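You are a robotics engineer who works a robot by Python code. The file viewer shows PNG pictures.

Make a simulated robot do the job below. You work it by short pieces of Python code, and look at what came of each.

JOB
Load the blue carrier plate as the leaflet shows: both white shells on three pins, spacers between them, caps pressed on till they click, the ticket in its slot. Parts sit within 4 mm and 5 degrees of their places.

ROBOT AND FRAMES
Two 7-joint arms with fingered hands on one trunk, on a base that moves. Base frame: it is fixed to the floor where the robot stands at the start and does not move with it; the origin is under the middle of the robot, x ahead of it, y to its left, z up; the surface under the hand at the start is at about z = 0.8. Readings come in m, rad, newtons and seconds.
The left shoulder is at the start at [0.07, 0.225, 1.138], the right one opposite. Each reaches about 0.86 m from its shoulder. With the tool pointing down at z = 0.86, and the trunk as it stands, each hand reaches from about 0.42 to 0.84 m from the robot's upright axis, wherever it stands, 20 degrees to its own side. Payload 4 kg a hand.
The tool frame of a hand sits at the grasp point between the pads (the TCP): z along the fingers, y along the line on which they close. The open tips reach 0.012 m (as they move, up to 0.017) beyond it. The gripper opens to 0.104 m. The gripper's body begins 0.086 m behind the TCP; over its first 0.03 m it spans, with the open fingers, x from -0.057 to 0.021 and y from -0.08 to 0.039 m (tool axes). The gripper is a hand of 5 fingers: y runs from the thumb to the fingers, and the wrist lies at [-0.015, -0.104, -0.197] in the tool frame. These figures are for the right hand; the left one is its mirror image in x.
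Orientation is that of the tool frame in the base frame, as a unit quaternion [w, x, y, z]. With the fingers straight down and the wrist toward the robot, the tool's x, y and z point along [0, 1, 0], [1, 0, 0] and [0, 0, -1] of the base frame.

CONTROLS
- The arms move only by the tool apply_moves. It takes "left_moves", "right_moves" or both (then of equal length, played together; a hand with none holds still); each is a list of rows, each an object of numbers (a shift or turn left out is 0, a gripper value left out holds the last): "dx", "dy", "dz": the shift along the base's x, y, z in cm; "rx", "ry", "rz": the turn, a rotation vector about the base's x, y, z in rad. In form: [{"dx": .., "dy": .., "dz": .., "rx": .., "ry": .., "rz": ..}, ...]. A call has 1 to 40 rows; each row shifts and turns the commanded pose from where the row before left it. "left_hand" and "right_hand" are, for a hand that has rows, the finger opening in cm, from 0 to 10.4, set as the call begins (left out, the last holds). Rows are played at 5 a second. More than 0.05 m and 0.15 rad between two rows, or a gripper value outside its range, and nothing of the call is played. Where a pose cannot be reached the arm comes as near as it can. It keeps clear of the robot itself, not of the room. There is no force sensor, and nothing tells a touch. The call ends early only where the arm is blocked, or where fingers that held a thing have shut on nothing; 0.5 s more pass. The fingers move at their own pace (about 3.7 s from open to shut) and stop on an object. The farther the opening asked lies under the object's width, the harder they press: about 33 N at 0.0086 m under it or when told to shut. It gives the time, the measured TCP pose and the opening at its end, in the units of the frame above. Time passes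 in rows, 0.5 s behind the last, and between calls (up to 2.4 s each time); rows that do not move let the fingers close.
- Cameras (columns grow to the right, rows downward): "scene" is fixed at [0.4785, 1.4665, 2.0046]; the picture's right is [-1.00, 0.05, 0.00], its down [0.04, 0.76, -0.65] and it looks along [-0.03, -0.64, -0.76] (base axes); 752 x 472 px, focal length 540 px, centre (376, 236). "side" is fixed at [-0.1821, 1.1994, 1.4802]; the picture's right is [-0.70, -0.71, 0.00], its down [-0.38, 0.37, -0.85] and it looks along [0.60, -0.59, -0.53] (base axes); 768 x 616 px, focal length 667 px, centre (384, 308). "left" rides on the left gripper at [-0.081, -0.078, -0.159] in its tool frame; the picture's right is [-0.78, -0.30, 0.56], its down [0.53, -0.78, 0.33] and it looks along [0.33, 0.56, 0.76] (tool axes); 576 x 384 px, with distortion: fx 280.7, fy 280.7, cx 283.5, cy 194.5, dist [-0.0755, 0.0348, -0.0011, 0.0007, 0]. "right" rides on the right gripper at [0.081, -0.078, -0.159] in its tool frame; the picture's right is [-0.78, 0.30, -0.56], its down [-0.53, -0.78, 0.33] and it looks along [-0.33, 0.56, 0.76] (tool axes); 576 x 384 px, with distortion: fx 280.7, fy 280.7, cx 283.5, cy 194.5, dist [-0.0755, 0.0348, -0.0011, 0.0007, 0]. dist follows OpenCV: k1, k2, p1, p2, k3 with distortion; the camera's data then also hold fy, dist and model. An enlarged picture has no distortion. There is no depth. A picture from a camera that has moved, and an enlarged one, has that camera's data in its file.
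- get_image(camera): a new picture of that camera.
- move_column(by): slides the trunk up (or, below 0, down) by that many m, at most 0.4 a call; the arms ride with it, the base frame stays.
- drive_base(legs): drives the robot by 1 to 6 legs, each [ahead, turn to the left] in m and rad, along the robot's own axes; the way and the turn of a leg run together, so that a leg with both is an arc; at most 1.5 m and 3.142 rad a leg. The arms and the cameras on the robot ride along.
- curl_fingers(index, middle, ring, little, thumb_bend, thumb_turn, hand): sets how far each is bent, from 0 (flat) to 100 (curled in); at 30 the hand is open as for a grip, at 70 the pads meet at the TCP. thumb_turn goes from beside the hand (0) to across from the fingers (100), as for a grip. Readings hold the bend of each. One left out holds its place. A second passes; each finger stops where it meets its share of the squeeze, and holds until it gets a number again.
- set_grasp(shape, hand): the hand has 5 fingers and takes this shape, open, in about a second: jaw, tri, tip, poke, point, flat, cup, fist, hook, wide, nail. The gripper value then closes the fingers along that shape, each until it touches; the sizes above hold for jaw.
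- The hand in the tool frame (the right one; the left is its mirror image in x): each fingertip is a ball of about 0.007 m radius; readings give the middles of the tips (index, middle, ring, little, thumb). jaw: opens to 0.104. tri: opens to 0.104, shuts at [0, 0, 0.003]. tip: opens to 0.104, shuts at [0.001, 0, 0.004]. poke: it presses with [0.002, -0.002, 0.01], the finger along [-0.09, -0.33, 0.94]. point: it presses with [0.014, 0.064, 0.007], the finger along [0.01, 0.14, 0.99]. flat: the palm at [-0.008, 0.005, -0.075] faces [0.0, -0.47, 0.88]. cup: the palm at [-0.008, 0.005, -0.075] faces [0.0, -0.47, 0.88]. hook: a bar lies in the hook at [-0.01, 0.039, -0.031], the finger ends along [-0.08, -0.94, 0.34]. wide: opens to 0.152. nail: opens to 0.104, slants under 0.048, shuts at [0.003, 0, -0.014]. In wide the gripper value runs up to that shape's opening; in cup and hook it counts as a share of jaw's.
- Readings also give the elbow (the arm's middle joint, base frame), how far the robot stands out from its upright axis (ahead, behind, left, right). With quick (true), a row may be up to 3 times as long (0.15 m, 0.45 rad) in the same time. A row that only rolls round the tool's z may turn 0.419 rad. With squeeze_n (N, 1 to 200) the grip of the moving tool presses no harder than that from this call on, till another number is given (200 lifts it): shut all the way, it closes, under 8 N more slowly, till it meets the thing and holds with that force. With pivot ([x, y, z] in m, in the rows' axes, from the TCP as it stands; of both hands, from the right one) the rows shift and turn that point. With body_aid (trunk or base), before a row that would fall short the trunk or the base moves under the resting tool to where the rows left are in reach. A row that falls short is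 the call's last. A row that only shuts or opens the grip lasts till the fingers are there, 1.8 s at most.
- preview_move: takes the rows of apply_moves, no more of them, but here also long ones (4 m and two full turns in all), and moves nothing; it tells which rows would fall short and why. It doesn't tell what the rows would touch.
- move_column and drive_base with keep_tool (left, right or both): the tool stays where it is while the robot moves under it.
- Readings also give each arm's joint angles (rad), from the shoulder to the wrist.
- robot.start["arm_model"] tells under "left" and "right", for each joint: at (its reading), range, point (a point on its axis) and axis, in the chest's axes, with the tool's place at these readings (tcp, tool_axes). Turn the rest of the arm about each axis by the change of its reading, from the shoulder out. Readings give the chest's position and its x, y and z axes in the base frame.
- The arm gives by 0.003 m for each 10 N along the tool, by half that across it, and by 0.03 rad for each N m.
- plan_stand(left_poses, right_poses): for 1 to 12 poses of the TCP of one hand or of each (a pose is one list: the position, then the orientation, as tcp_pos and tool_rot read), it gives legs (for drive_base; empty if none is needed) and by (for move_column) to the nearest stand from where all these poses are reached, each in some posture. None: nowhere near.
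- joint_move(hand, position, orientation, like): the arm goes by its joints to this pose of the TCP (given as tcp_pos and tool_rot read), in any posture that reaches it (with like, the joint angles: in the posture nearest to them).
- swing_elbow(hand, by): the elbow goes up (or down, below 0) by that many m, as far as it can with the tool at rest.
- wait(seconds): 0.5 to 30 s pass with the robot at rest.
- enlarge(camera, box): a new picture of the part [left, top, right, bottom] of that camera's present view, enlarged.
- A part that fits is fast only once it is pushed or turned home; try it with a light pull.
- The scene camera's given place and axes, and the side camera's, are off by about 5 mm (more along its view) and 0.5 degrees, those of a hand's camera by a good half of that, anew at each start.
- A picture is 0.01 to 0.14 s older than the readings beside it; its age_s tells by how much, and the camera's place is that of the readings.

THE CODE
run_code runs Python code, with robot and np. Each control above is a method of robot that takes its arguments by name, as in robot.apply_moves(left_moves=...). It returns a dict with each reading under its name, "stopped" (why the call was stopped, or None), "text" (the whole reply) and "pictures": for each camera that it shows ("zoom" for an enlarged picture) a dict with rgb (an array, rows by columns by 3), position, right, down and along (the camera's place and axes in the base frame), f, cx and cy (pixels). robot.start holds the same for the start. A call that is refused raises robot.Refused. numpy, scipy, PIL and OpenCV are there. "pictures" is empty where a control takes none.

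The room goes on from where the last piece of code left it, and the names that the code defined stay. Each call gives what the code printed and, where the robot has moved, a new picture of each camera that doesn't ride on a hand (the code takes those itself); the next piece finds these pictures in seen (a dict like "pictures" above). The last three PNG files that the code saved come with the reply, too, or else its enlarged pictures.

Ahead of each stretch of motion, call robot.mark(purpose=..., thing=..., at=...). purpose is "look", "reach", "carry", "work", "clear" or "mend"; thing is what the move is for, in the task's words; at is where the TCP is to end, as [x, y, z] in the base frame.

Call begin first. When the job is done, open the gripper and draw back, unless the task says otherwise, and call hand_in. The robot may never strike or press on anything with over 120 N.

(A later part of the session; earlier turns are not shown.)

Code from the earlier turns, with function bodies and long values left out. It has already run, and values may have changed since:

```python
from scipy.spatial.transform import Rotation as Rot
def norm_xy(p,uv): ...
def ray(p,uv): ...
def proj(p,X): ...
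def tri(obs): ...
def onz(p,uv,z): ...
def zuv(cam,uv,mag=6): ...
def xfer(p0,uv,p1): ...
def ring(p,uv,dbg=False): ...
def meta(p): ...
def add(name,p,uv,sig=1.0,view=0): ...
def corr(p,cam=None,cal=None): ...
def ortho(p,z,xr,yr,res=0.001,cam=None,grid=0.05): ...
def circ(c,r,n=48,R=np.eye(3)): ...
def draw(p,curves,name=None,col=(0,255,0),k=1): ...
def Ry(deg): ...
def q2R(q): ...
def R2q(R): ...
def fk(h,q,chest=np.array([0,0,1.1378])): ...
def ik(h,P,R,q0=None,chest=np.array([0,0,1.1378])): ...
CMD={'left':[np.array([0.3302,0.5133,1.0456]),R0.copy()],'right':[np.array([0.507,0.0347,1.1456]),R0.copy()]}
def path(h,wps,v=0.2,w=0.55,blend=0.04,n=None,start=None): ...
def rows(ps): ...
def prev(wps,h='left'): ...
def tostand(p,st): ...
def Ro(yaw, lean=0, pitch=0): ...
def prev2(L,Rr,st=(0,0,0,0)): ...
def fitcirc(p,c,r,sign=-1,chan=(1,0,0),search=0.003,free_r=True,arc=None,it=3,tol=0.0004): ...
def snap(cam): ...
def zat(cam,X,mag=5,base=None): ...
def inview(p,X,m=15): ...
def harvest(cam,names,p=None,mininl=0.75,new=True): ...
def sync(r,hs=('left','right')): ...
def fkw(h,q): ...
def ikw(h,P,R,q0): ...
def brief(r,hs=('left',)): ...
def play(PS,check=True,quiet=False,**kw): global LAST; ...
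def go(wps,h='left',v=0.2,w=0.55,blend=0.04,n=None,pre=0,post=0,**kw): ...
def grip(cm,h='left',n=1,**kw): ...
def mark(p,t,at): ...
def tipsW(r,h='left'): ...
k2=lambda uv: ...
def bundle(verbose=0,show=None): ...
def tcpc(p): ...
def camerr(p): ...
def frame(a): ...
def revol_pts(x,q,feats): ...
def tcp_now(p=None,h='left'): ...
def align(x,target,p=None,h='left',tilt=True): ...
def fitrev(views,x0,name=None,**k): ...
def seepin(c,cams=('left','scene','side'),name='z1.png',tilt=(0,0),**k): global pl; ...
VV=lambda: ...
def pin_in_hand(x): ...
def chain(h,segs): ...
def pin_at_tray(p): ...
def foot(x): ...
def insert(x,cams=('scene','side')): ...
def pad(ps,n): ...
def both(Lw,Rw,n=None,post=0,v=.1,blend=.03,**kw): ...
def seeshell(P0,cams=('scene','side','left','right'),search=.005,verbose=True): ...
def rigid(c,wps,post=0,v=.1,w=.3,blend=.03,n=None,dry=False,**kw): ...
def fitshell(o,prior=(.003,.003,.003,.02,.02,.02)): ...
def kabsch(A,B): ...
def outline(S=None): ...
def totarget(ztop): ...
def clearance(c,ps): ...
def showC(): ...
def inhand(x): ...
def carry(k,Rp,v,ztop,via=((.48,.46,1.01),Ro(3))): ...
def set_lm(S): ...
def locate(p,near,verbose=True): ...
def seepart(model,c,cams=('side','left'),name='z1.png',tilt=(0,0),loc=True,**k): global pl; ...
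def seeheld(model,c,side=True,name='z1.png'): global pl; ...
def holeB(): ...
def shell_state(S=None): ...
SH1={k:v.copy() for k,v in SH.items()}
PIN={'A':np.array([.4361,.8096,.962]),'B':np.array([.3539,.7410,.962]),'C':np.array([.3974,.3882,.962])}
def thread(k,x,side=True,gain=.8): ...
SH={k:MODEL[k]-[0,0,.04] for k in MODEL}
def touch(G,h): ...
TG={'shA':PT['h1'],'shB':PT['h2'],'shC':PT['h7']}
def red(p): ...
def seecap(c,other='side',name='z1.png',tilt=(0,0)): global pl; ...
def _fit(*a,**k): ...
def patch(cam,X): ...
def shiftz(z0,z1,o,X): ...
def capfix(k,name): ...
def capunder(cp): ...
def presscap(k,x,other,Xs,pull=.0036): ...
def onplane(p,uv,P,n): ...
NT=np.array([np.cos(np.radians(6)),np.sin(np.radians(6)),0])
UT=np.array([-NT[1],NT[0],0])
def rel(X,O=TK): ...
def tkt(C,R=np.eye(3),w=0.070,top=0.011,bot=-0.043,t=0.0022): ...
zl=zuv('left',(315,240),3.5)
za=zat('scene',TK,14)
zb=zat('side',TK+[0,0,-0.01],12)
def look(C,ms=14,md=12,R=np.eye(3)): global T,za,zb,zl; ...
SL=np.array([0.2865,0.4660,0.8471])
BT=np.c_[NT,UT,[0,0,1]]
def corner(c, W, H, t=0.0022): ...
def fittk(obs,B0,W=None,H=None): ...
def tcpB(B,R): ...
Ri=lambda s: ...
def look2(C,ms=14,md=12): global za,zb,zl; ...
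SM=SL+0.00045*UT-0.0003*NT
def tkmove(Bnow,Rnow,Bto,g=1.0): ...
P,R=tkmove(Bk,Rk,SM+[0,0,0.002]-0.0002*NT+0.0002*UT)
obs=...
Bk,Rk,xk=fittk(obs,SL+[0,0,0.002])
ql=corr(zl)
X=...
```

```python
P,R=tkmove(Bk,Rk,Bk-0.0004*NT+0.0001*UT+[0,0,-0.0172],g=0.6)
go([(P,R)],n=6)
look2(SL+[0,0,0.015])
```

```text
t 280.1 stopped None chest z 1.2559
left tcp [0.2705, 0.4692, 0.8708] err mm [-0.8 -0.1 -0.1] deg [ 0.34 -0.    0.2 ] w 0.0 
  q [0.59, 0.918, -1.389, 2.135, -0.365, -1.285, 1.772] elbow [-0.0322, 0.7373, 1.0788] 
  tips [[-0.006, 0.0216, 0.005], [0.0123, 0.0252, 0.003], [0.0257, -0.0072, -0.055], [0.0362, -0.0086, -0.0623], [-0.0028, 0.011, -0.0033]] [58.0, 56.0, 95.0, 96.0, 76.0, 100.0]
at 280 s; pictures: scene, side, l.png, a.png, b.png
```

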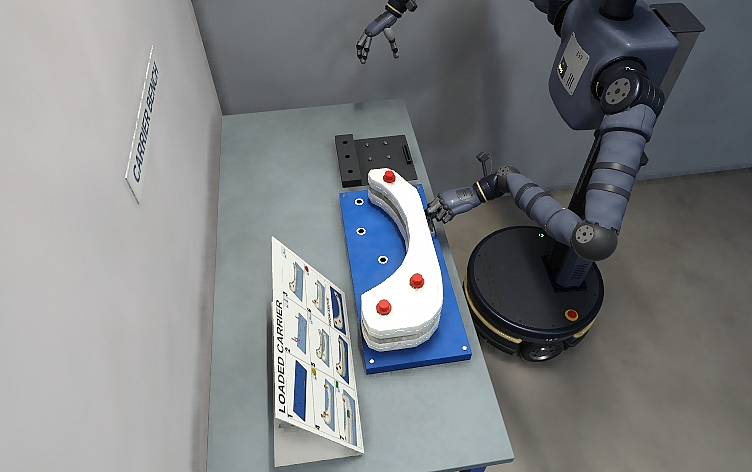

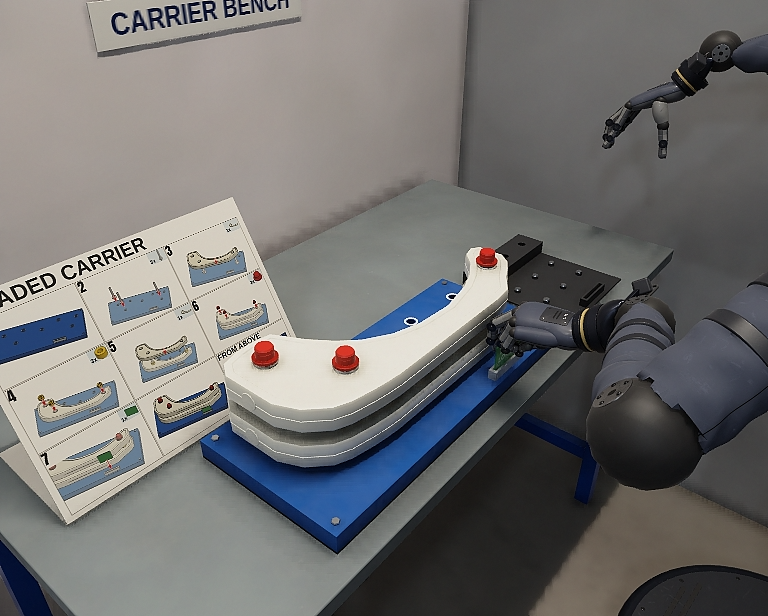

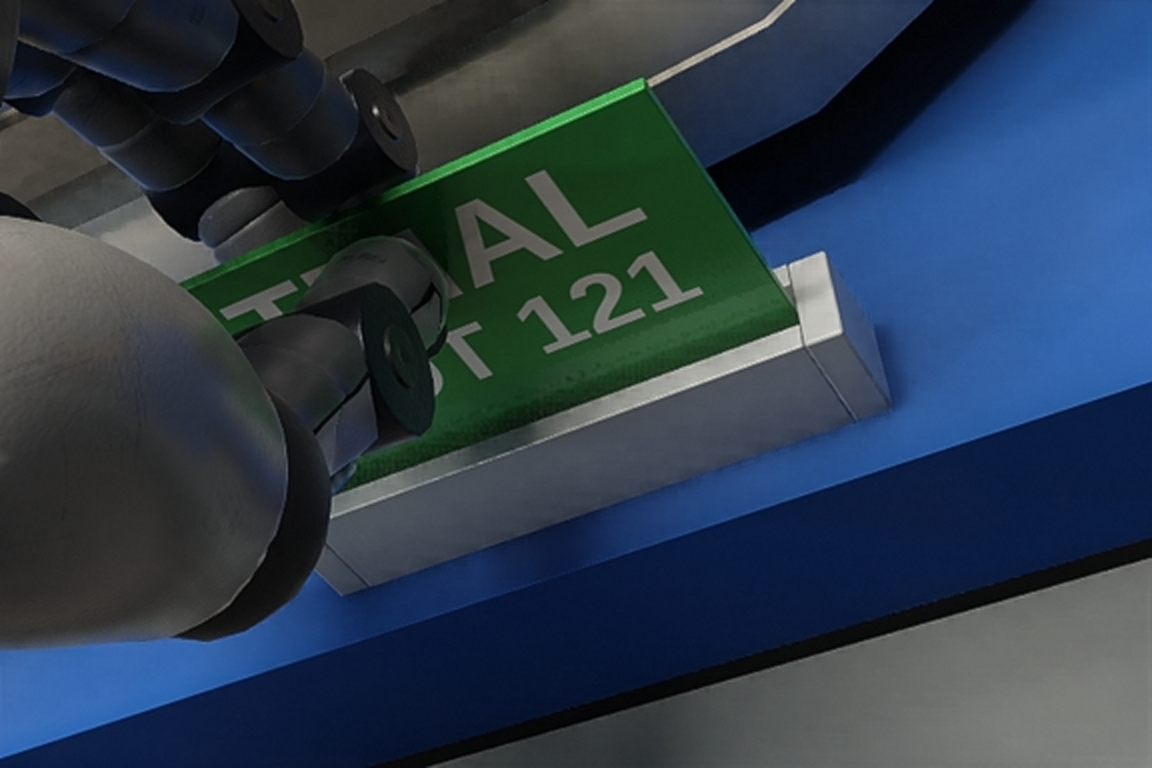

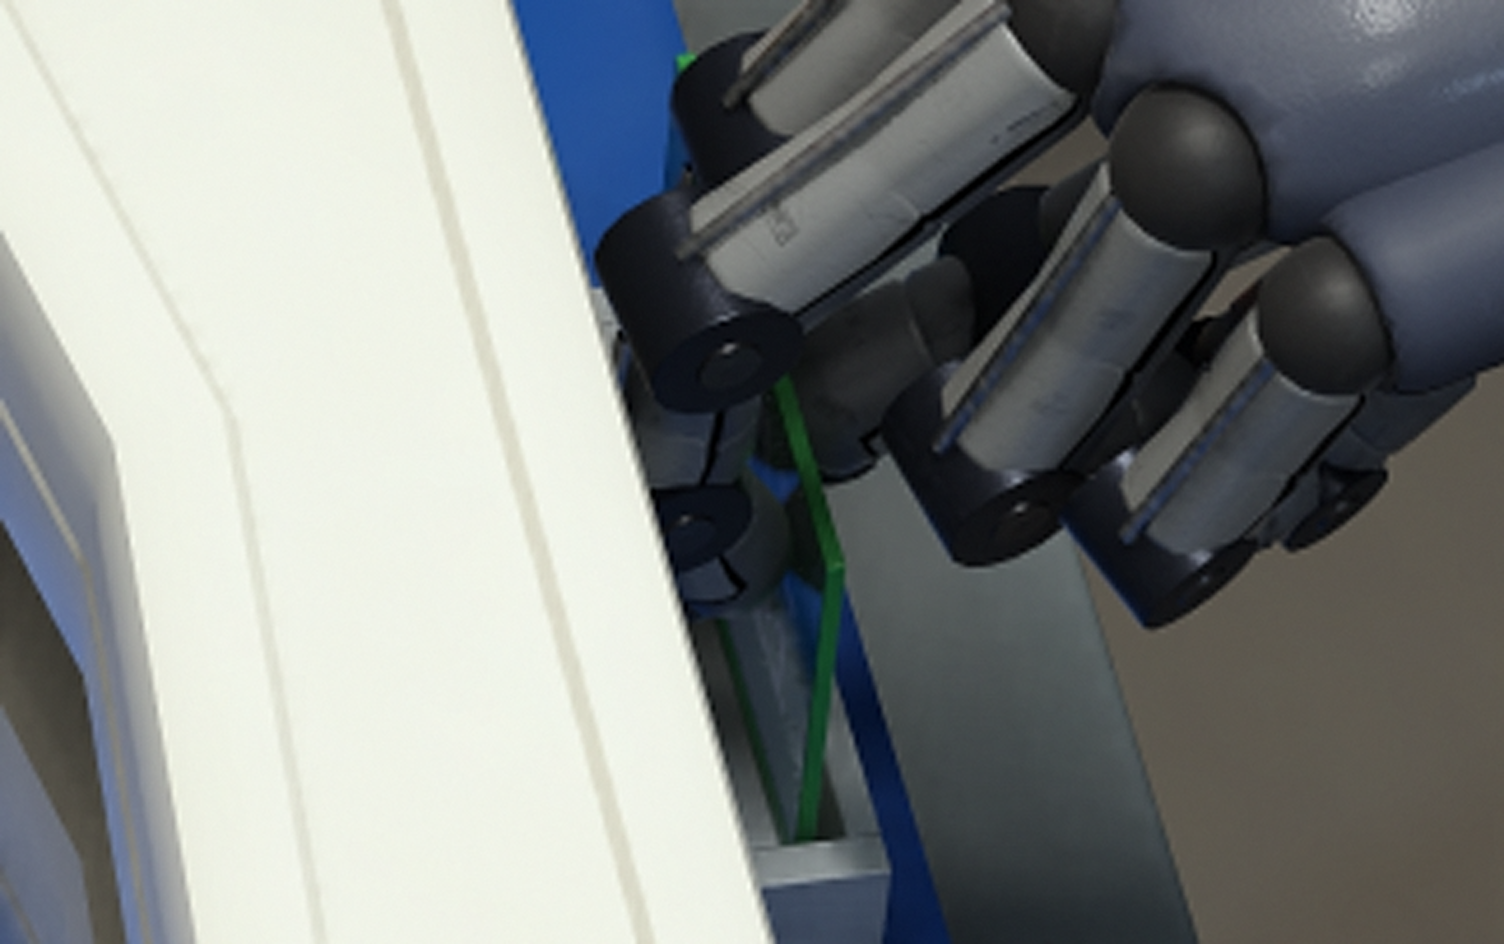

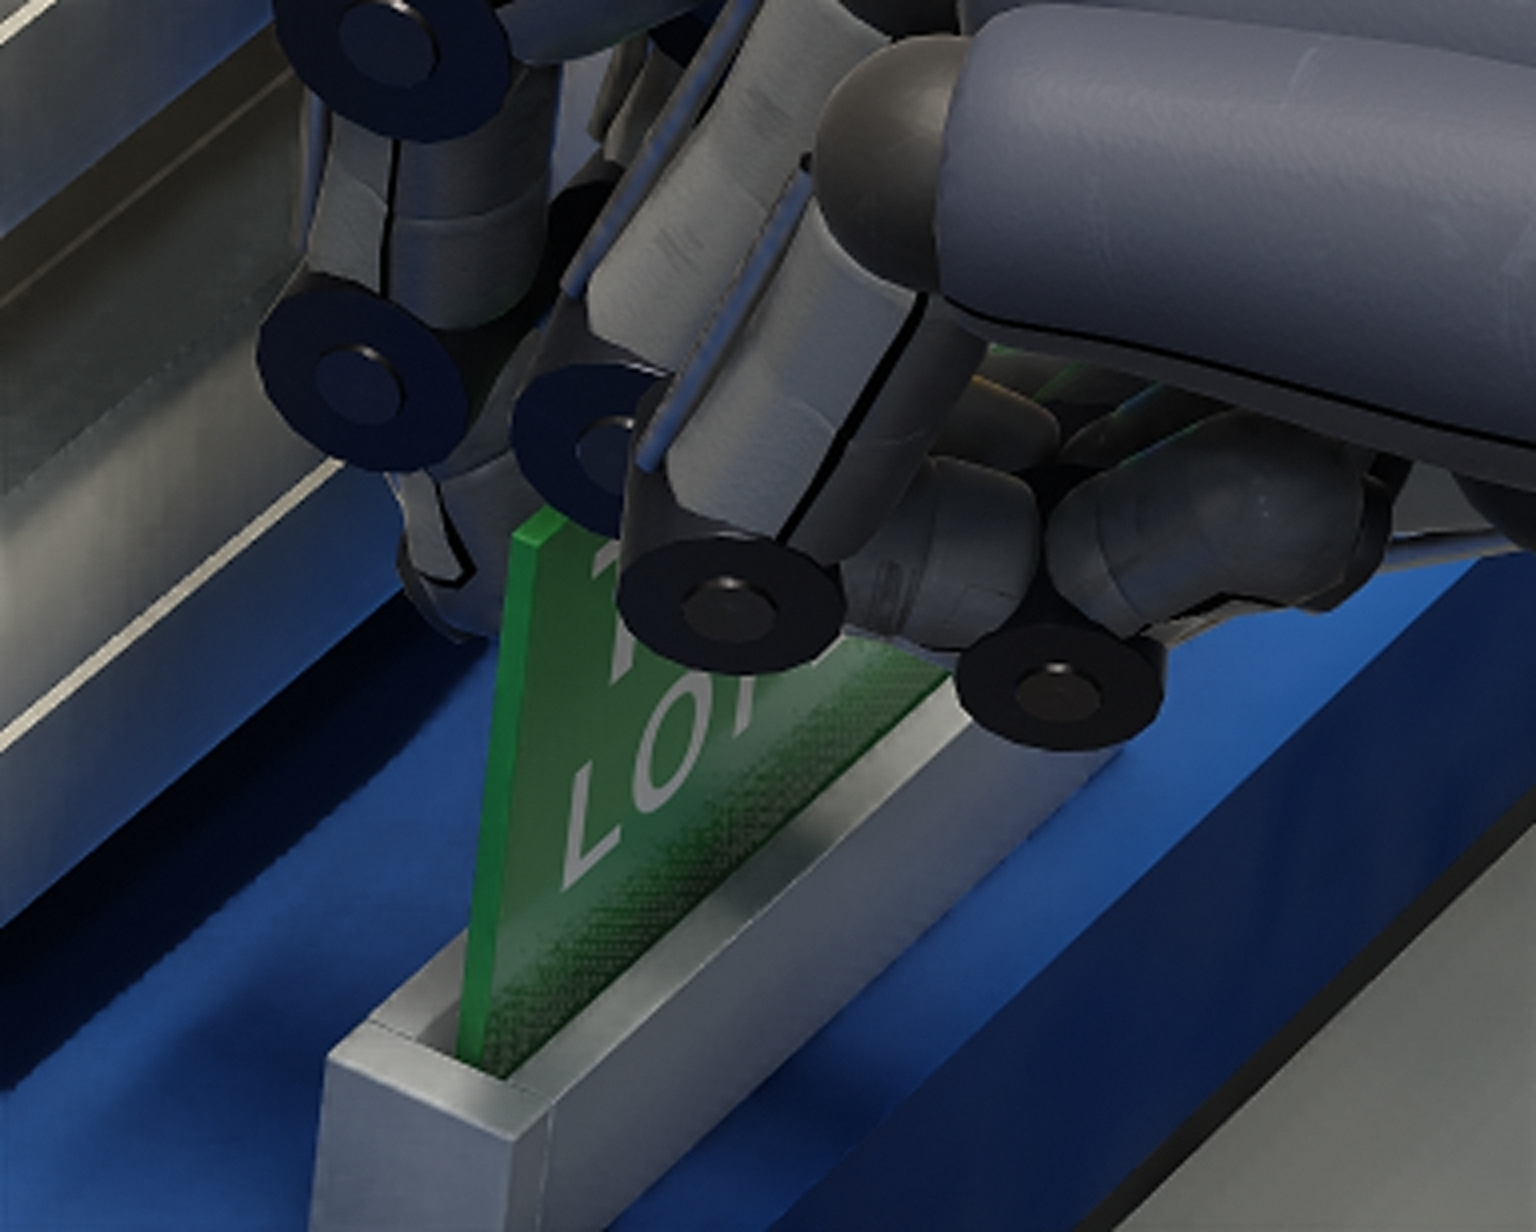

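```python
X,e=tri([(corr(za),k2((844,566))),(corr(zb),k2((538,545)))]); print('top corner',X,rel(X,SL),e)
Pend=np.array([0.20,0.47,1.0])
mark('clear','ticket',Pend)
r=robot.curl_fingers(index=52,middle=52,thumb_bend=66,hand='left'); LAST=r; brief(r,('left',))
print(rel(tipsW(LAST)[[0,1,4]],SL))
look2(SL+[0,0,0.015])
```

```text
top corner [0.2822 0.5002 0.887 ] [-0.7 34.4 39.9] [0.0001 0.0001]
t 281.0 stopped None chest z 1.2559
left tcp [0.2708, 0.4692, 0.8711] err mm [-0.5 -0.1  0.2] deg [ 0.42 -0.07  0.22] w 0.0288 
  q [0.59, 0.918, -1.389, 2.133, -0.367, -1.285, 1.772] elbow [-0.0322, 0.7373, 1.0788] 
  tips [[-0.0063, 0.0312, 0.004], [0.0113, 0.0296, 0.0029], [0.0257, -0.0072, -0.055], [0.0362, -0.0086, -0.0623], [0.0011, -0.0119, 0.0021]] [52.0, 52.0, 95.0, 96.0, 66.0, 100.0]
[[ 15.1   2.9  34. ]
 [ 11.3  20.1  32.4]
 [-25.2   4.1  17. ]]
at 281 s; pictures: scene, side, l.png, a.png, b.png
```

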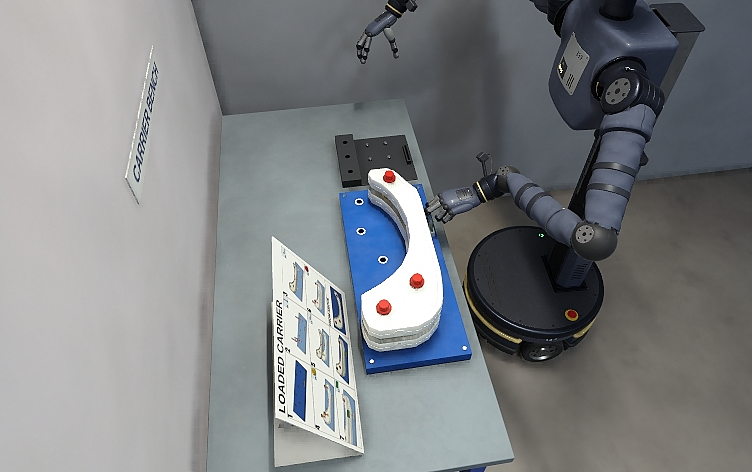

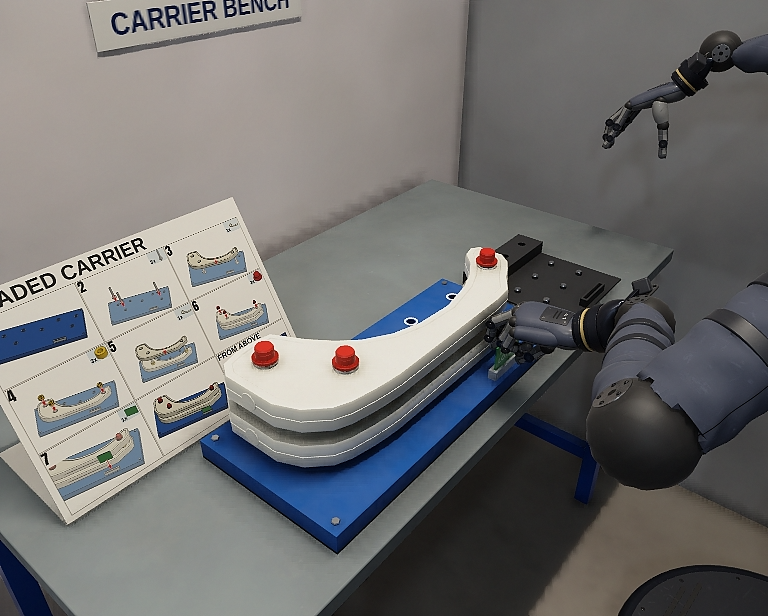

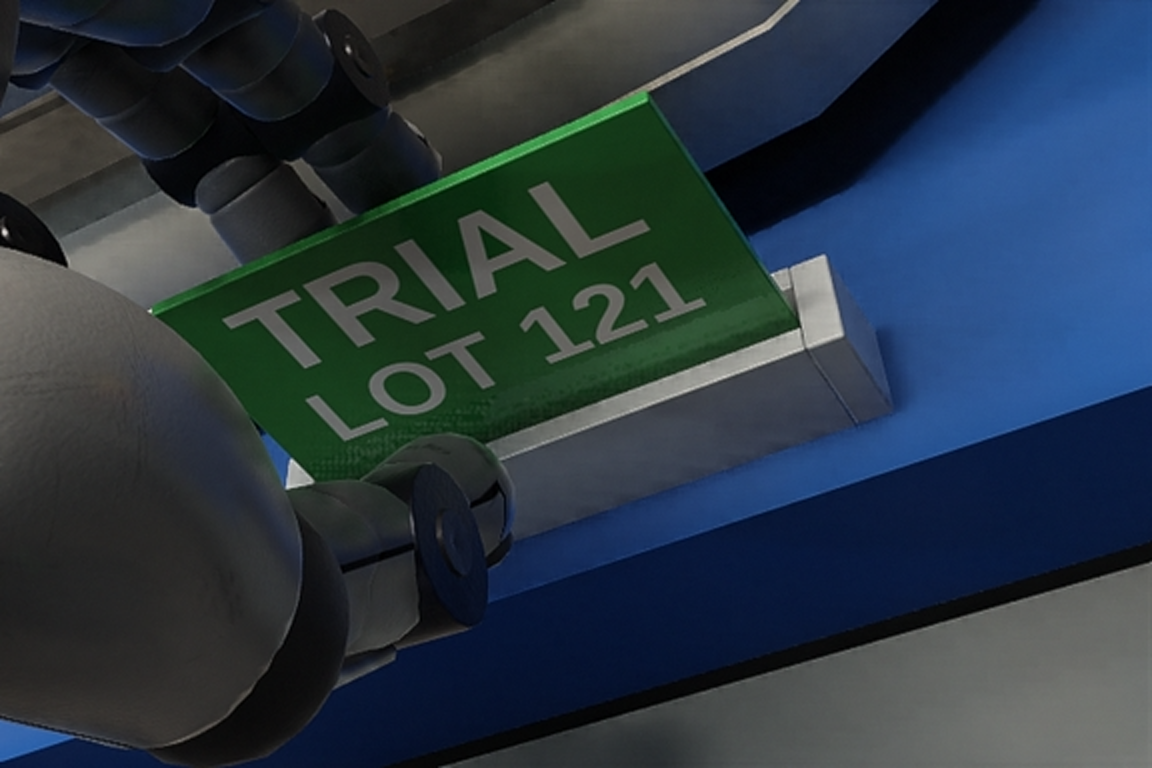

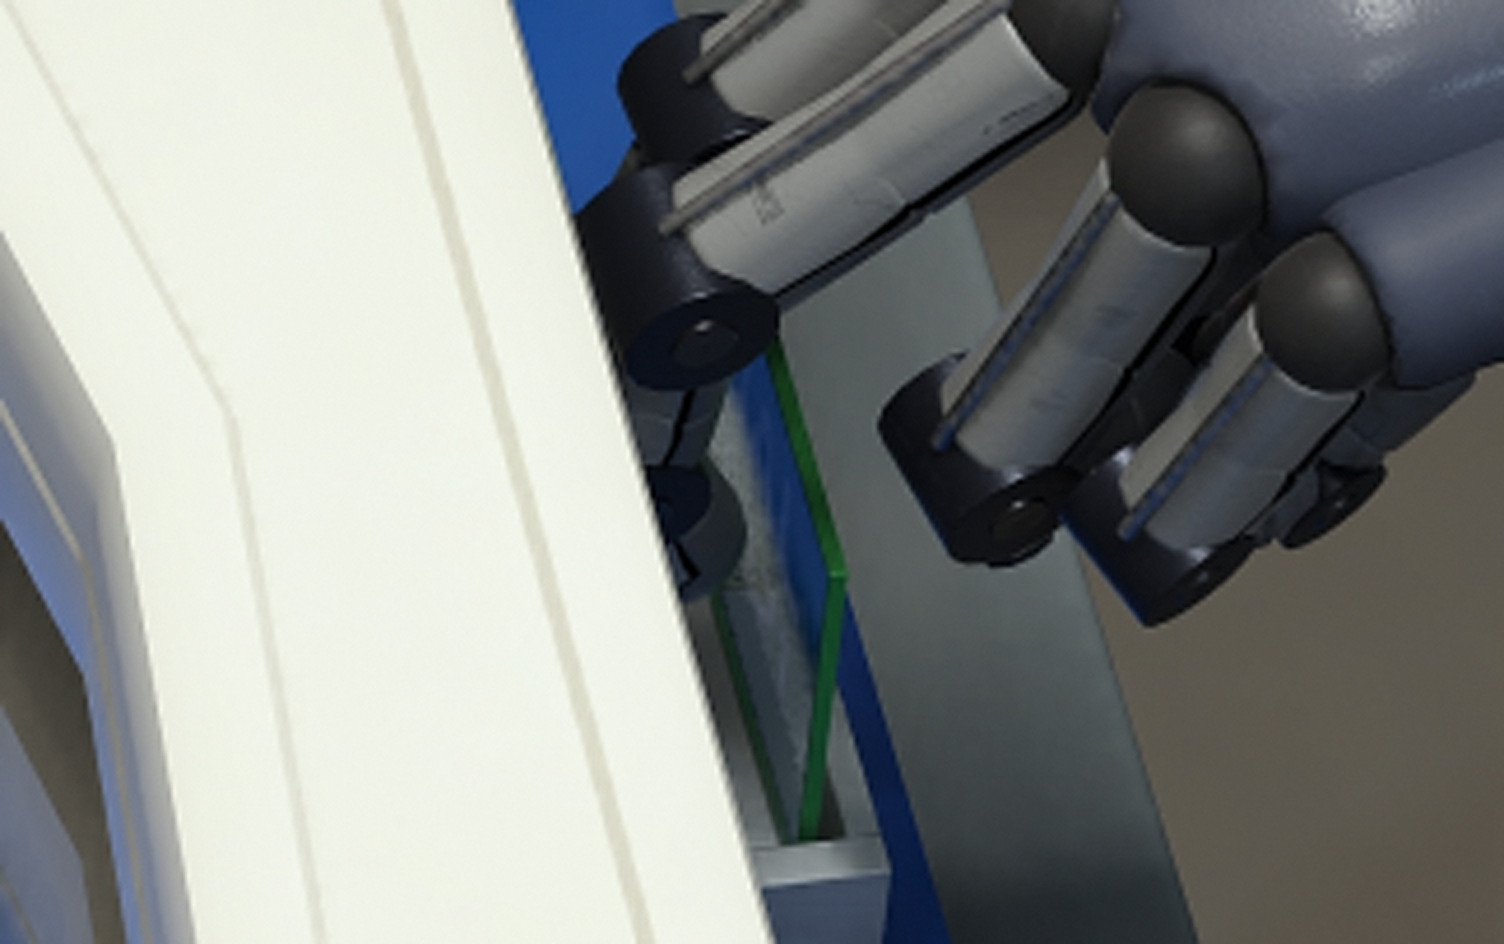

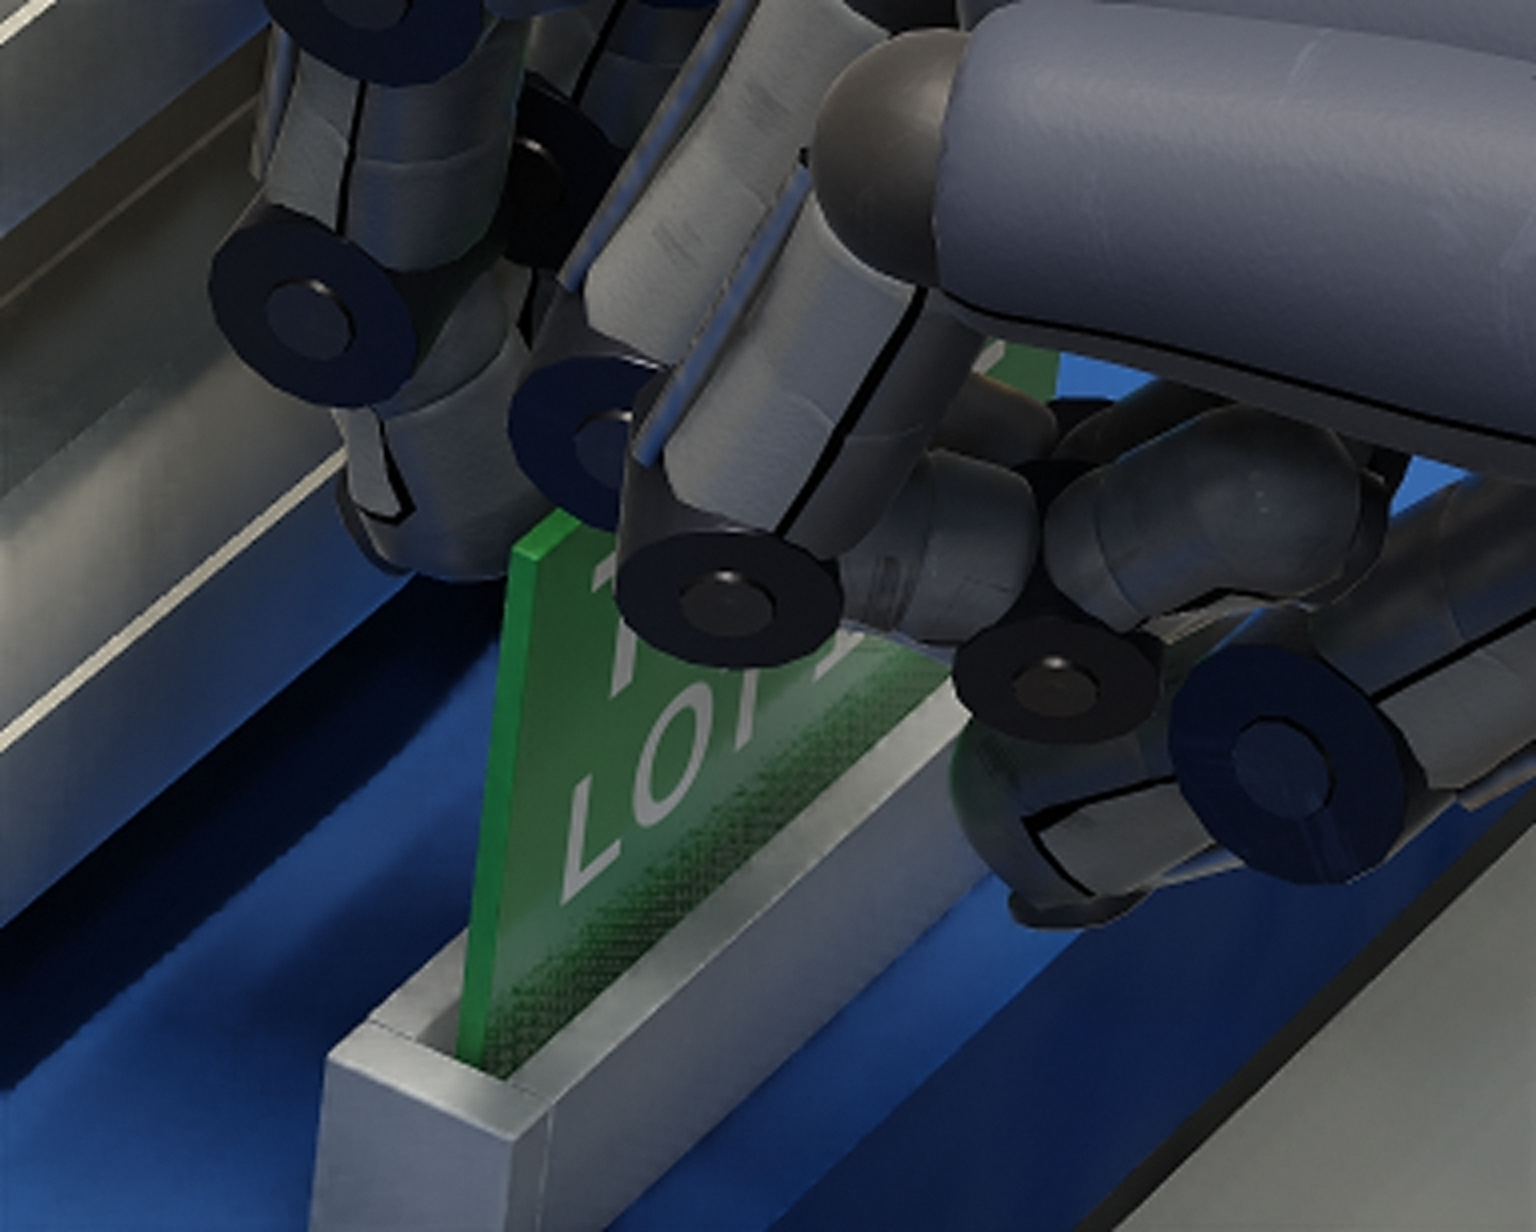

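```python
P,R=CMD['left']; Pend=np.array([0.24,0.27,1.04])
mark('clear','ticket',Pend)
go([(P+[0,0,0.032]-0.001*NT,None),(np.array([0.245,0.44,0.945]),None)],v=0.08,blend=0.01)
go([(Pend,Ro(0,0,-15))],v=0.2,left_hand=8)
look2(SL+[0,0,0.015],12,10)
```

```text
t 282.9 stopped None chest z 1.256
left tcp [0.2449, 0.4417, 0.9442] err mm [-0.1  1.7 -0.8] deg [ 0.33 -0.17  0.29] w 0.029 
  q [0.653, 0.894, -1.354, 2.37, -0.265, -1.525, 1.646] elbow [-0.0188, 0.7329, 1.0838] 
  tips [[-0.0063, 0.0312, 0.004], [0.0113, 0.0296, 0.0029], [0.0257, -0.0072, -0.055], [0.0362, -0.0086, -0.0623], [0.0002, -0.0128, 0.0021]] [52.0, 52.0, 95.0, 96.0, 66.0, 100.0]
t 284.7 stopped None chest z 1.2565
left tcp [0.2394, 0.2702, 1.0385] err mm [-0.6  0.2 -1.5] deg [ 0.2  -0.19  0.35] w 0.0829 
  q [0.963, 0.278, -1.265, 2.271, 0.155, -1.984, 1.312] elbow [0.1229, 0.5661, 1.0764] 
  tips [[-0.0082, 0.0464, 0.0034], [0.0094, 0.0468, 0.0042], [0.0257, -0.0072, -0.055], [0.0362, -0.0086, -0.0623], [0.0004, -0.0489, 0.0037]] [39.0, 39.0, 95.0, 96.0, 37.0, 99.0]
at 285 s; pictures: scene, side, l.png, a.png, b.png
```

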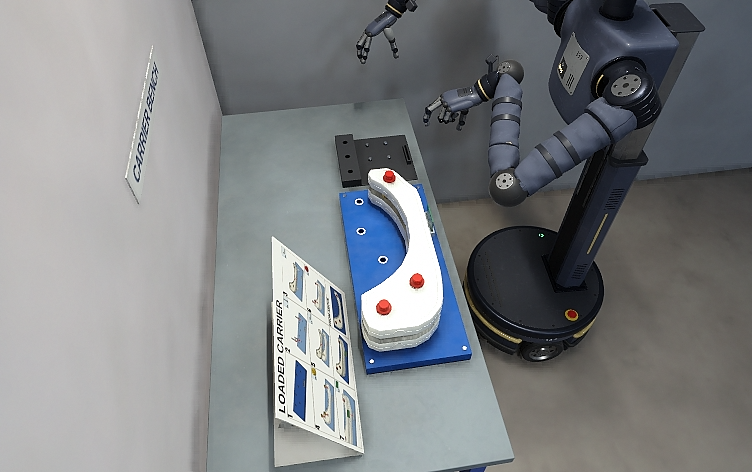

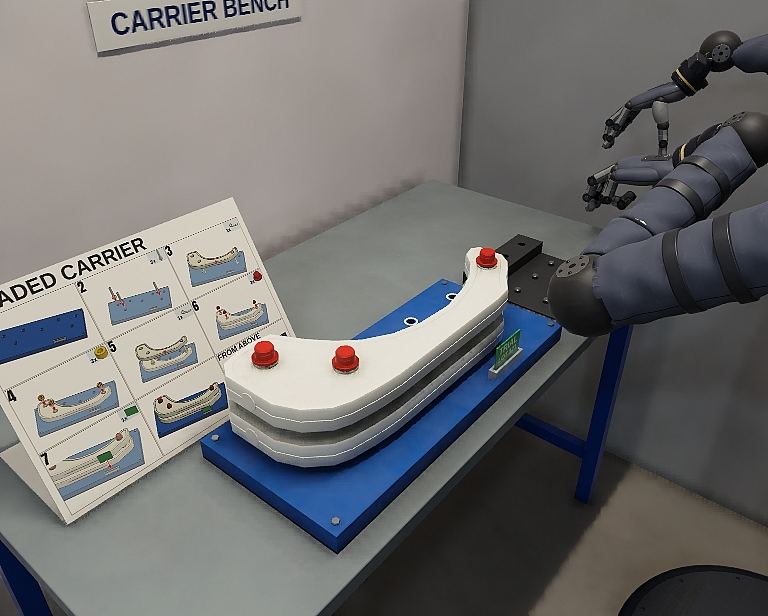

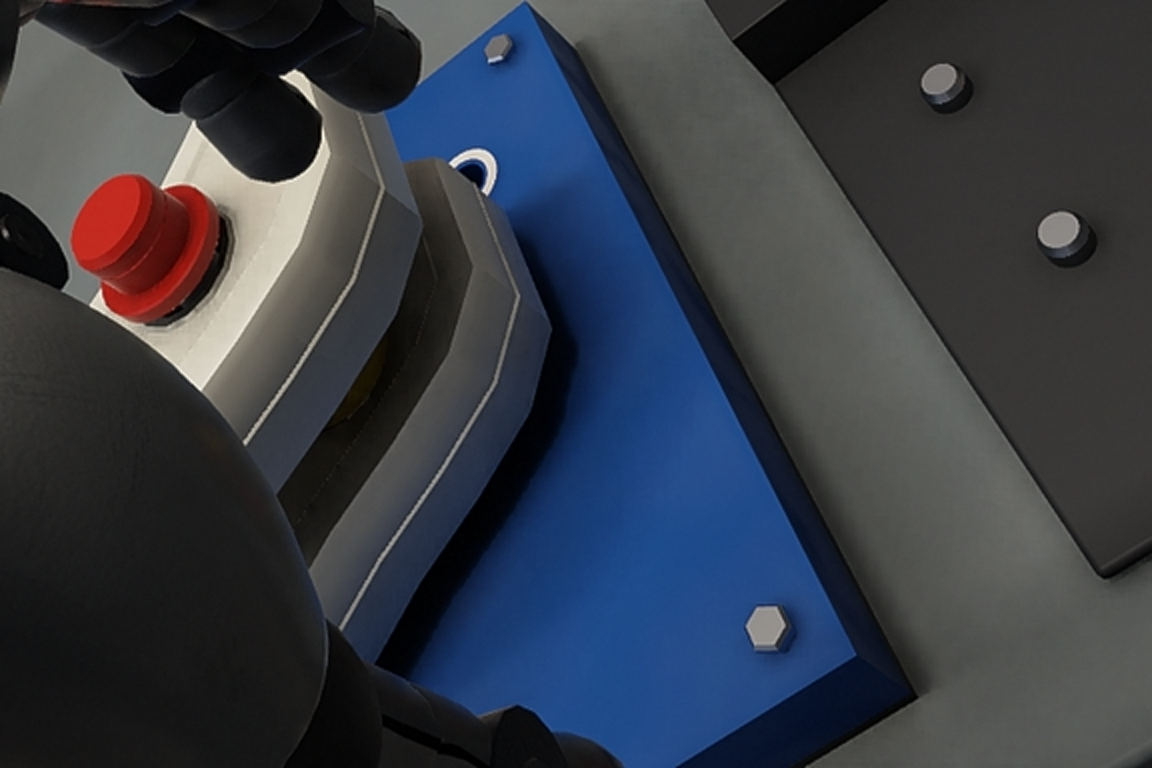

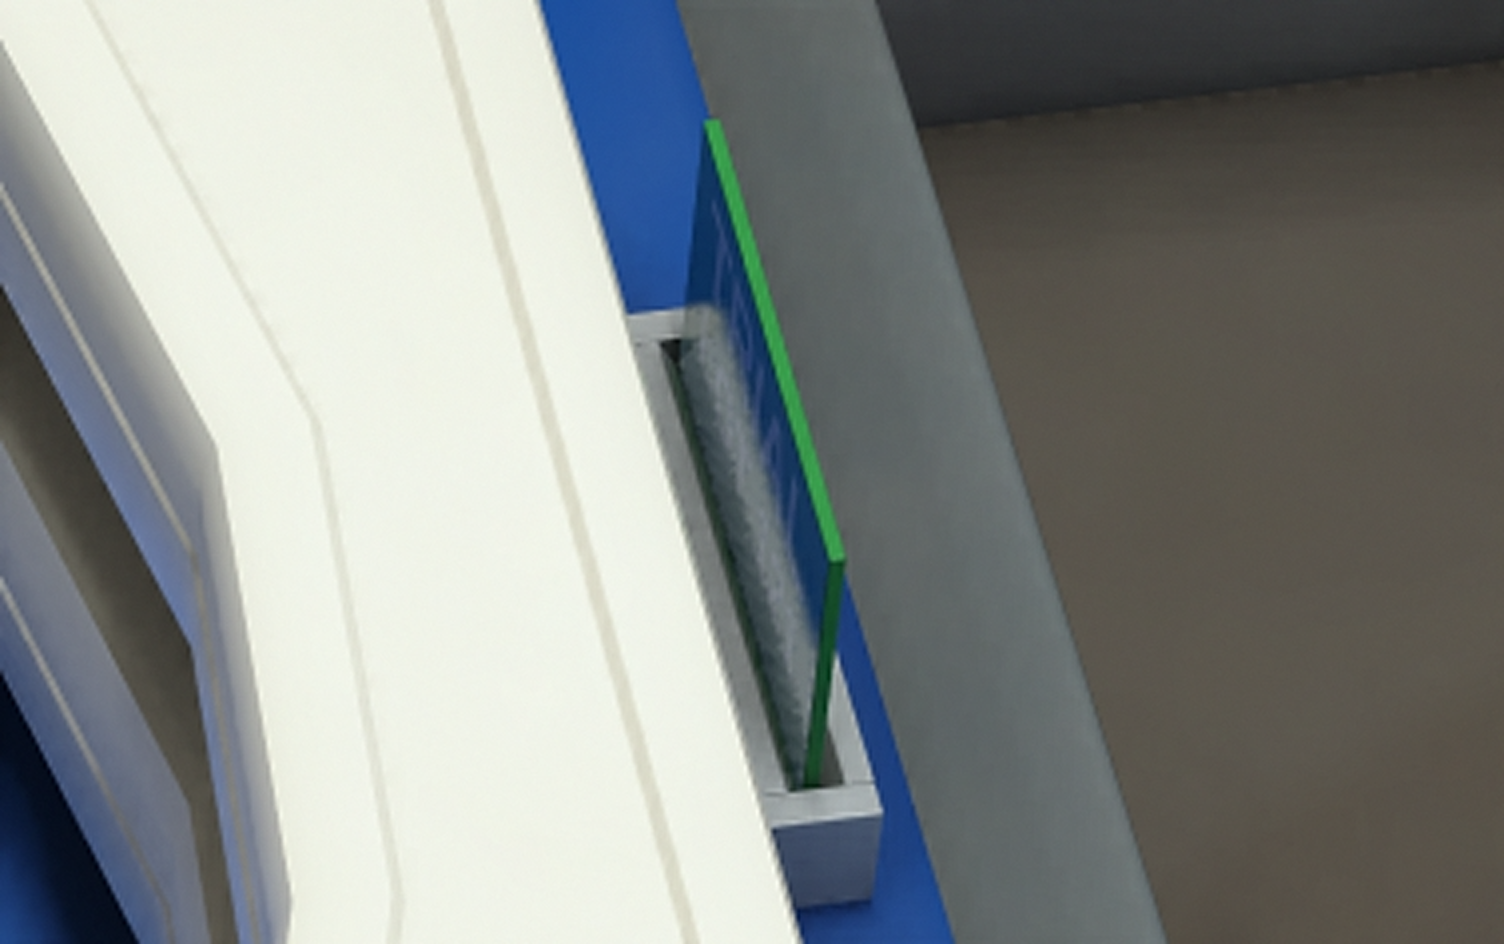

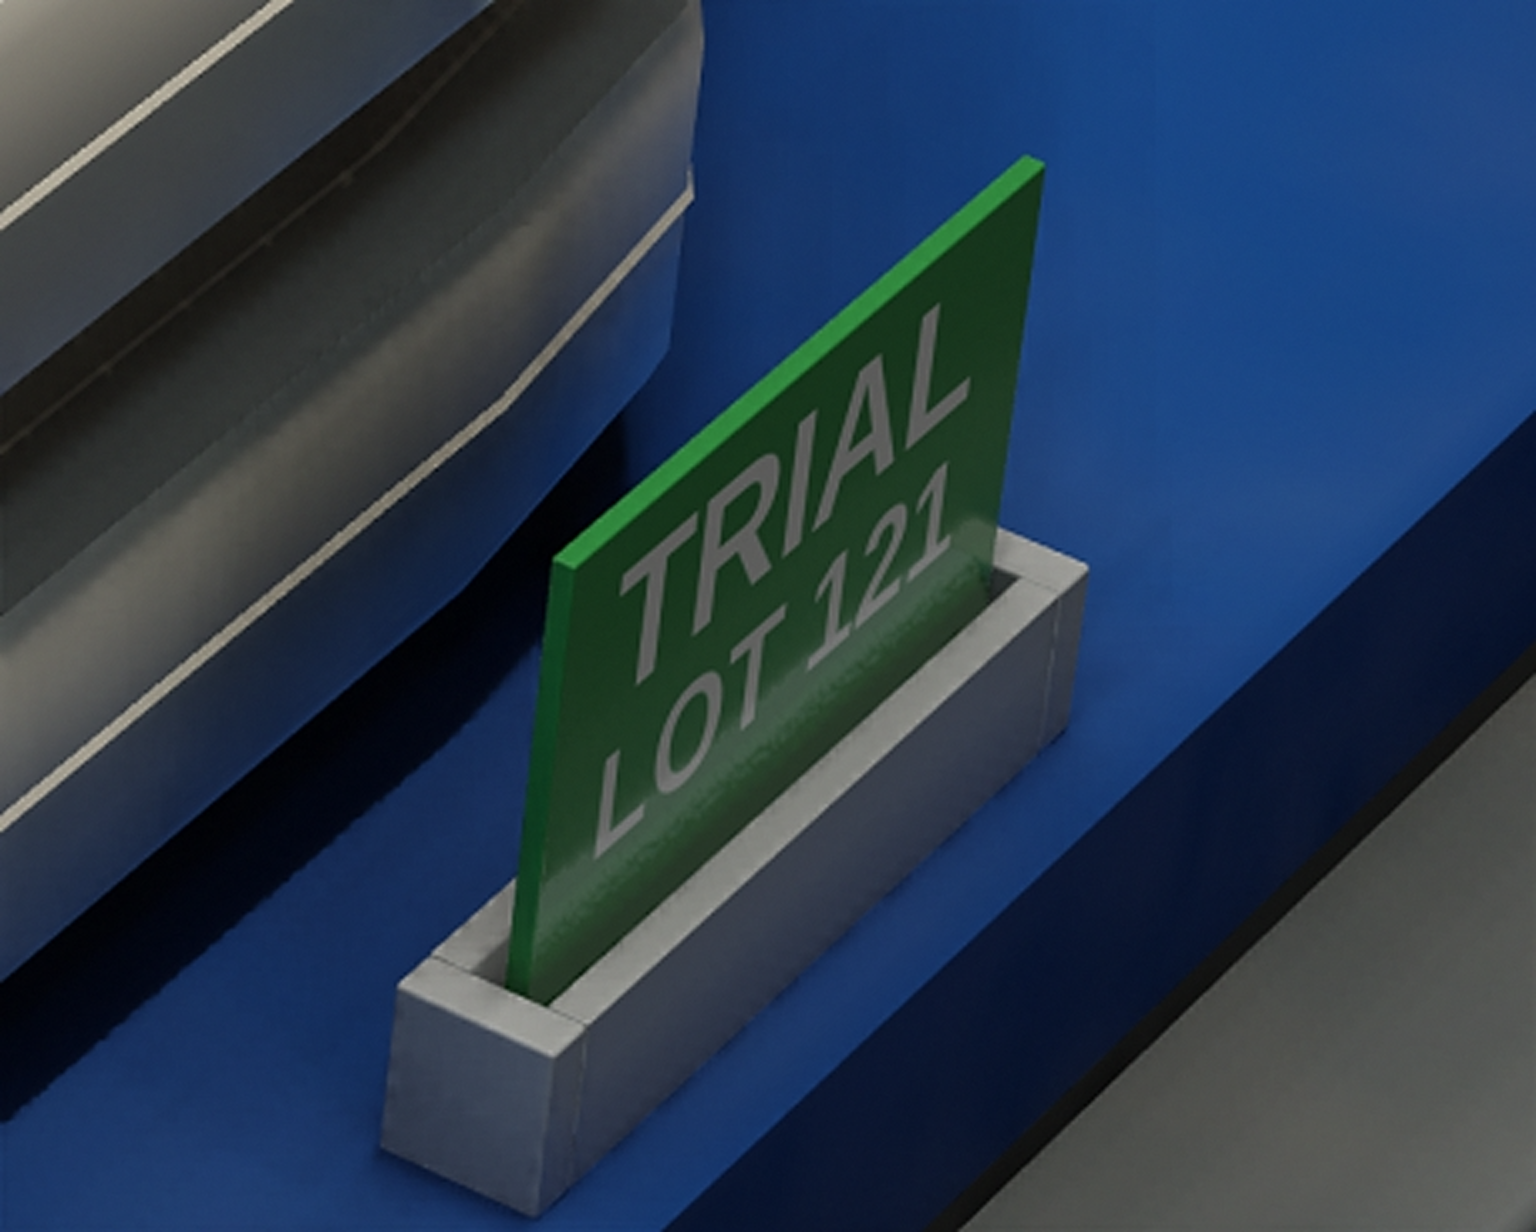

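```python
for a,b in [((845,560),(574,568)),((720,120),(1045,163))]:
    X,e=tri([(corr(za),k2(a)),(corr(zb),k2(b))]); print('ticket top corner',X,rel(X,SL))
for k in 'ABC': capfix(k,'z2.png'); print('  pin',PIN[k] if k in PIN else PIN)
print('SH',SH,'\nSH1',SH1,'\nTG',TG)
z1=zat('side',[0.40,0.78,0.90],3.2); z3=zat('scene',[0.40,0.60,0.92],2.2); z4=zat('side',[0.38,0.45,0.90],4)
O=outline(); O1=outline(SH1)
draw(z1,list(O)+list(O1),'a.png',k=2,col=(255,0,255)); draw(z4,list(O)+list(O1),'b.png',k=2,col=(255,0,255)); draw(z3,list(O)+list(O1),'c.png',k=2,col=(255,0,255));
```

```text
ticket top corner [0.2819 0.5005 0.8862] [-1.  34.8 39.1]
ticket top corner [0.2887 0.4311 0.8865] [ -1.4 -34.9  39.4]
cap A [0.4365 0.8095 0.9692] [ 0.0838 -0.1525]
  pin [0.4364 0.8092 0.9616]
cap B [0.3542 0.7406 0.969 ] [-0.0318 -0.1382]
  pin [0.3542 0.7402 0.9615]
cap C [0.3972 0.387  0.969 ] [-0.099   0.3824]
  pin [0.3973 0.3873 0.9615]
SH {'shA': array([0.4371, 0.8086, 0.9439]), 'shB': array([0.3544, 0.7399, 0.9438]), 'shC': array([0.3959, 0.3869, 0.9437])} 
SH1 {'shA': array([0.4381, 0.8099, 0.8834]), 'shB': array([0.3554, 0.7412, 0.8835]), 'shC': array([0.3971, 0.3882, 0.8833])} 
TG {'shA': array([0.4362, 0.8097, 0.8321]), 'shB': array([0.3538, 0.7404, 0.832 ]), 'shC': array([0.3974, 0.3877, 0.832 ])}
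at 285 s; pictures: a.png, b.png, c.png
```

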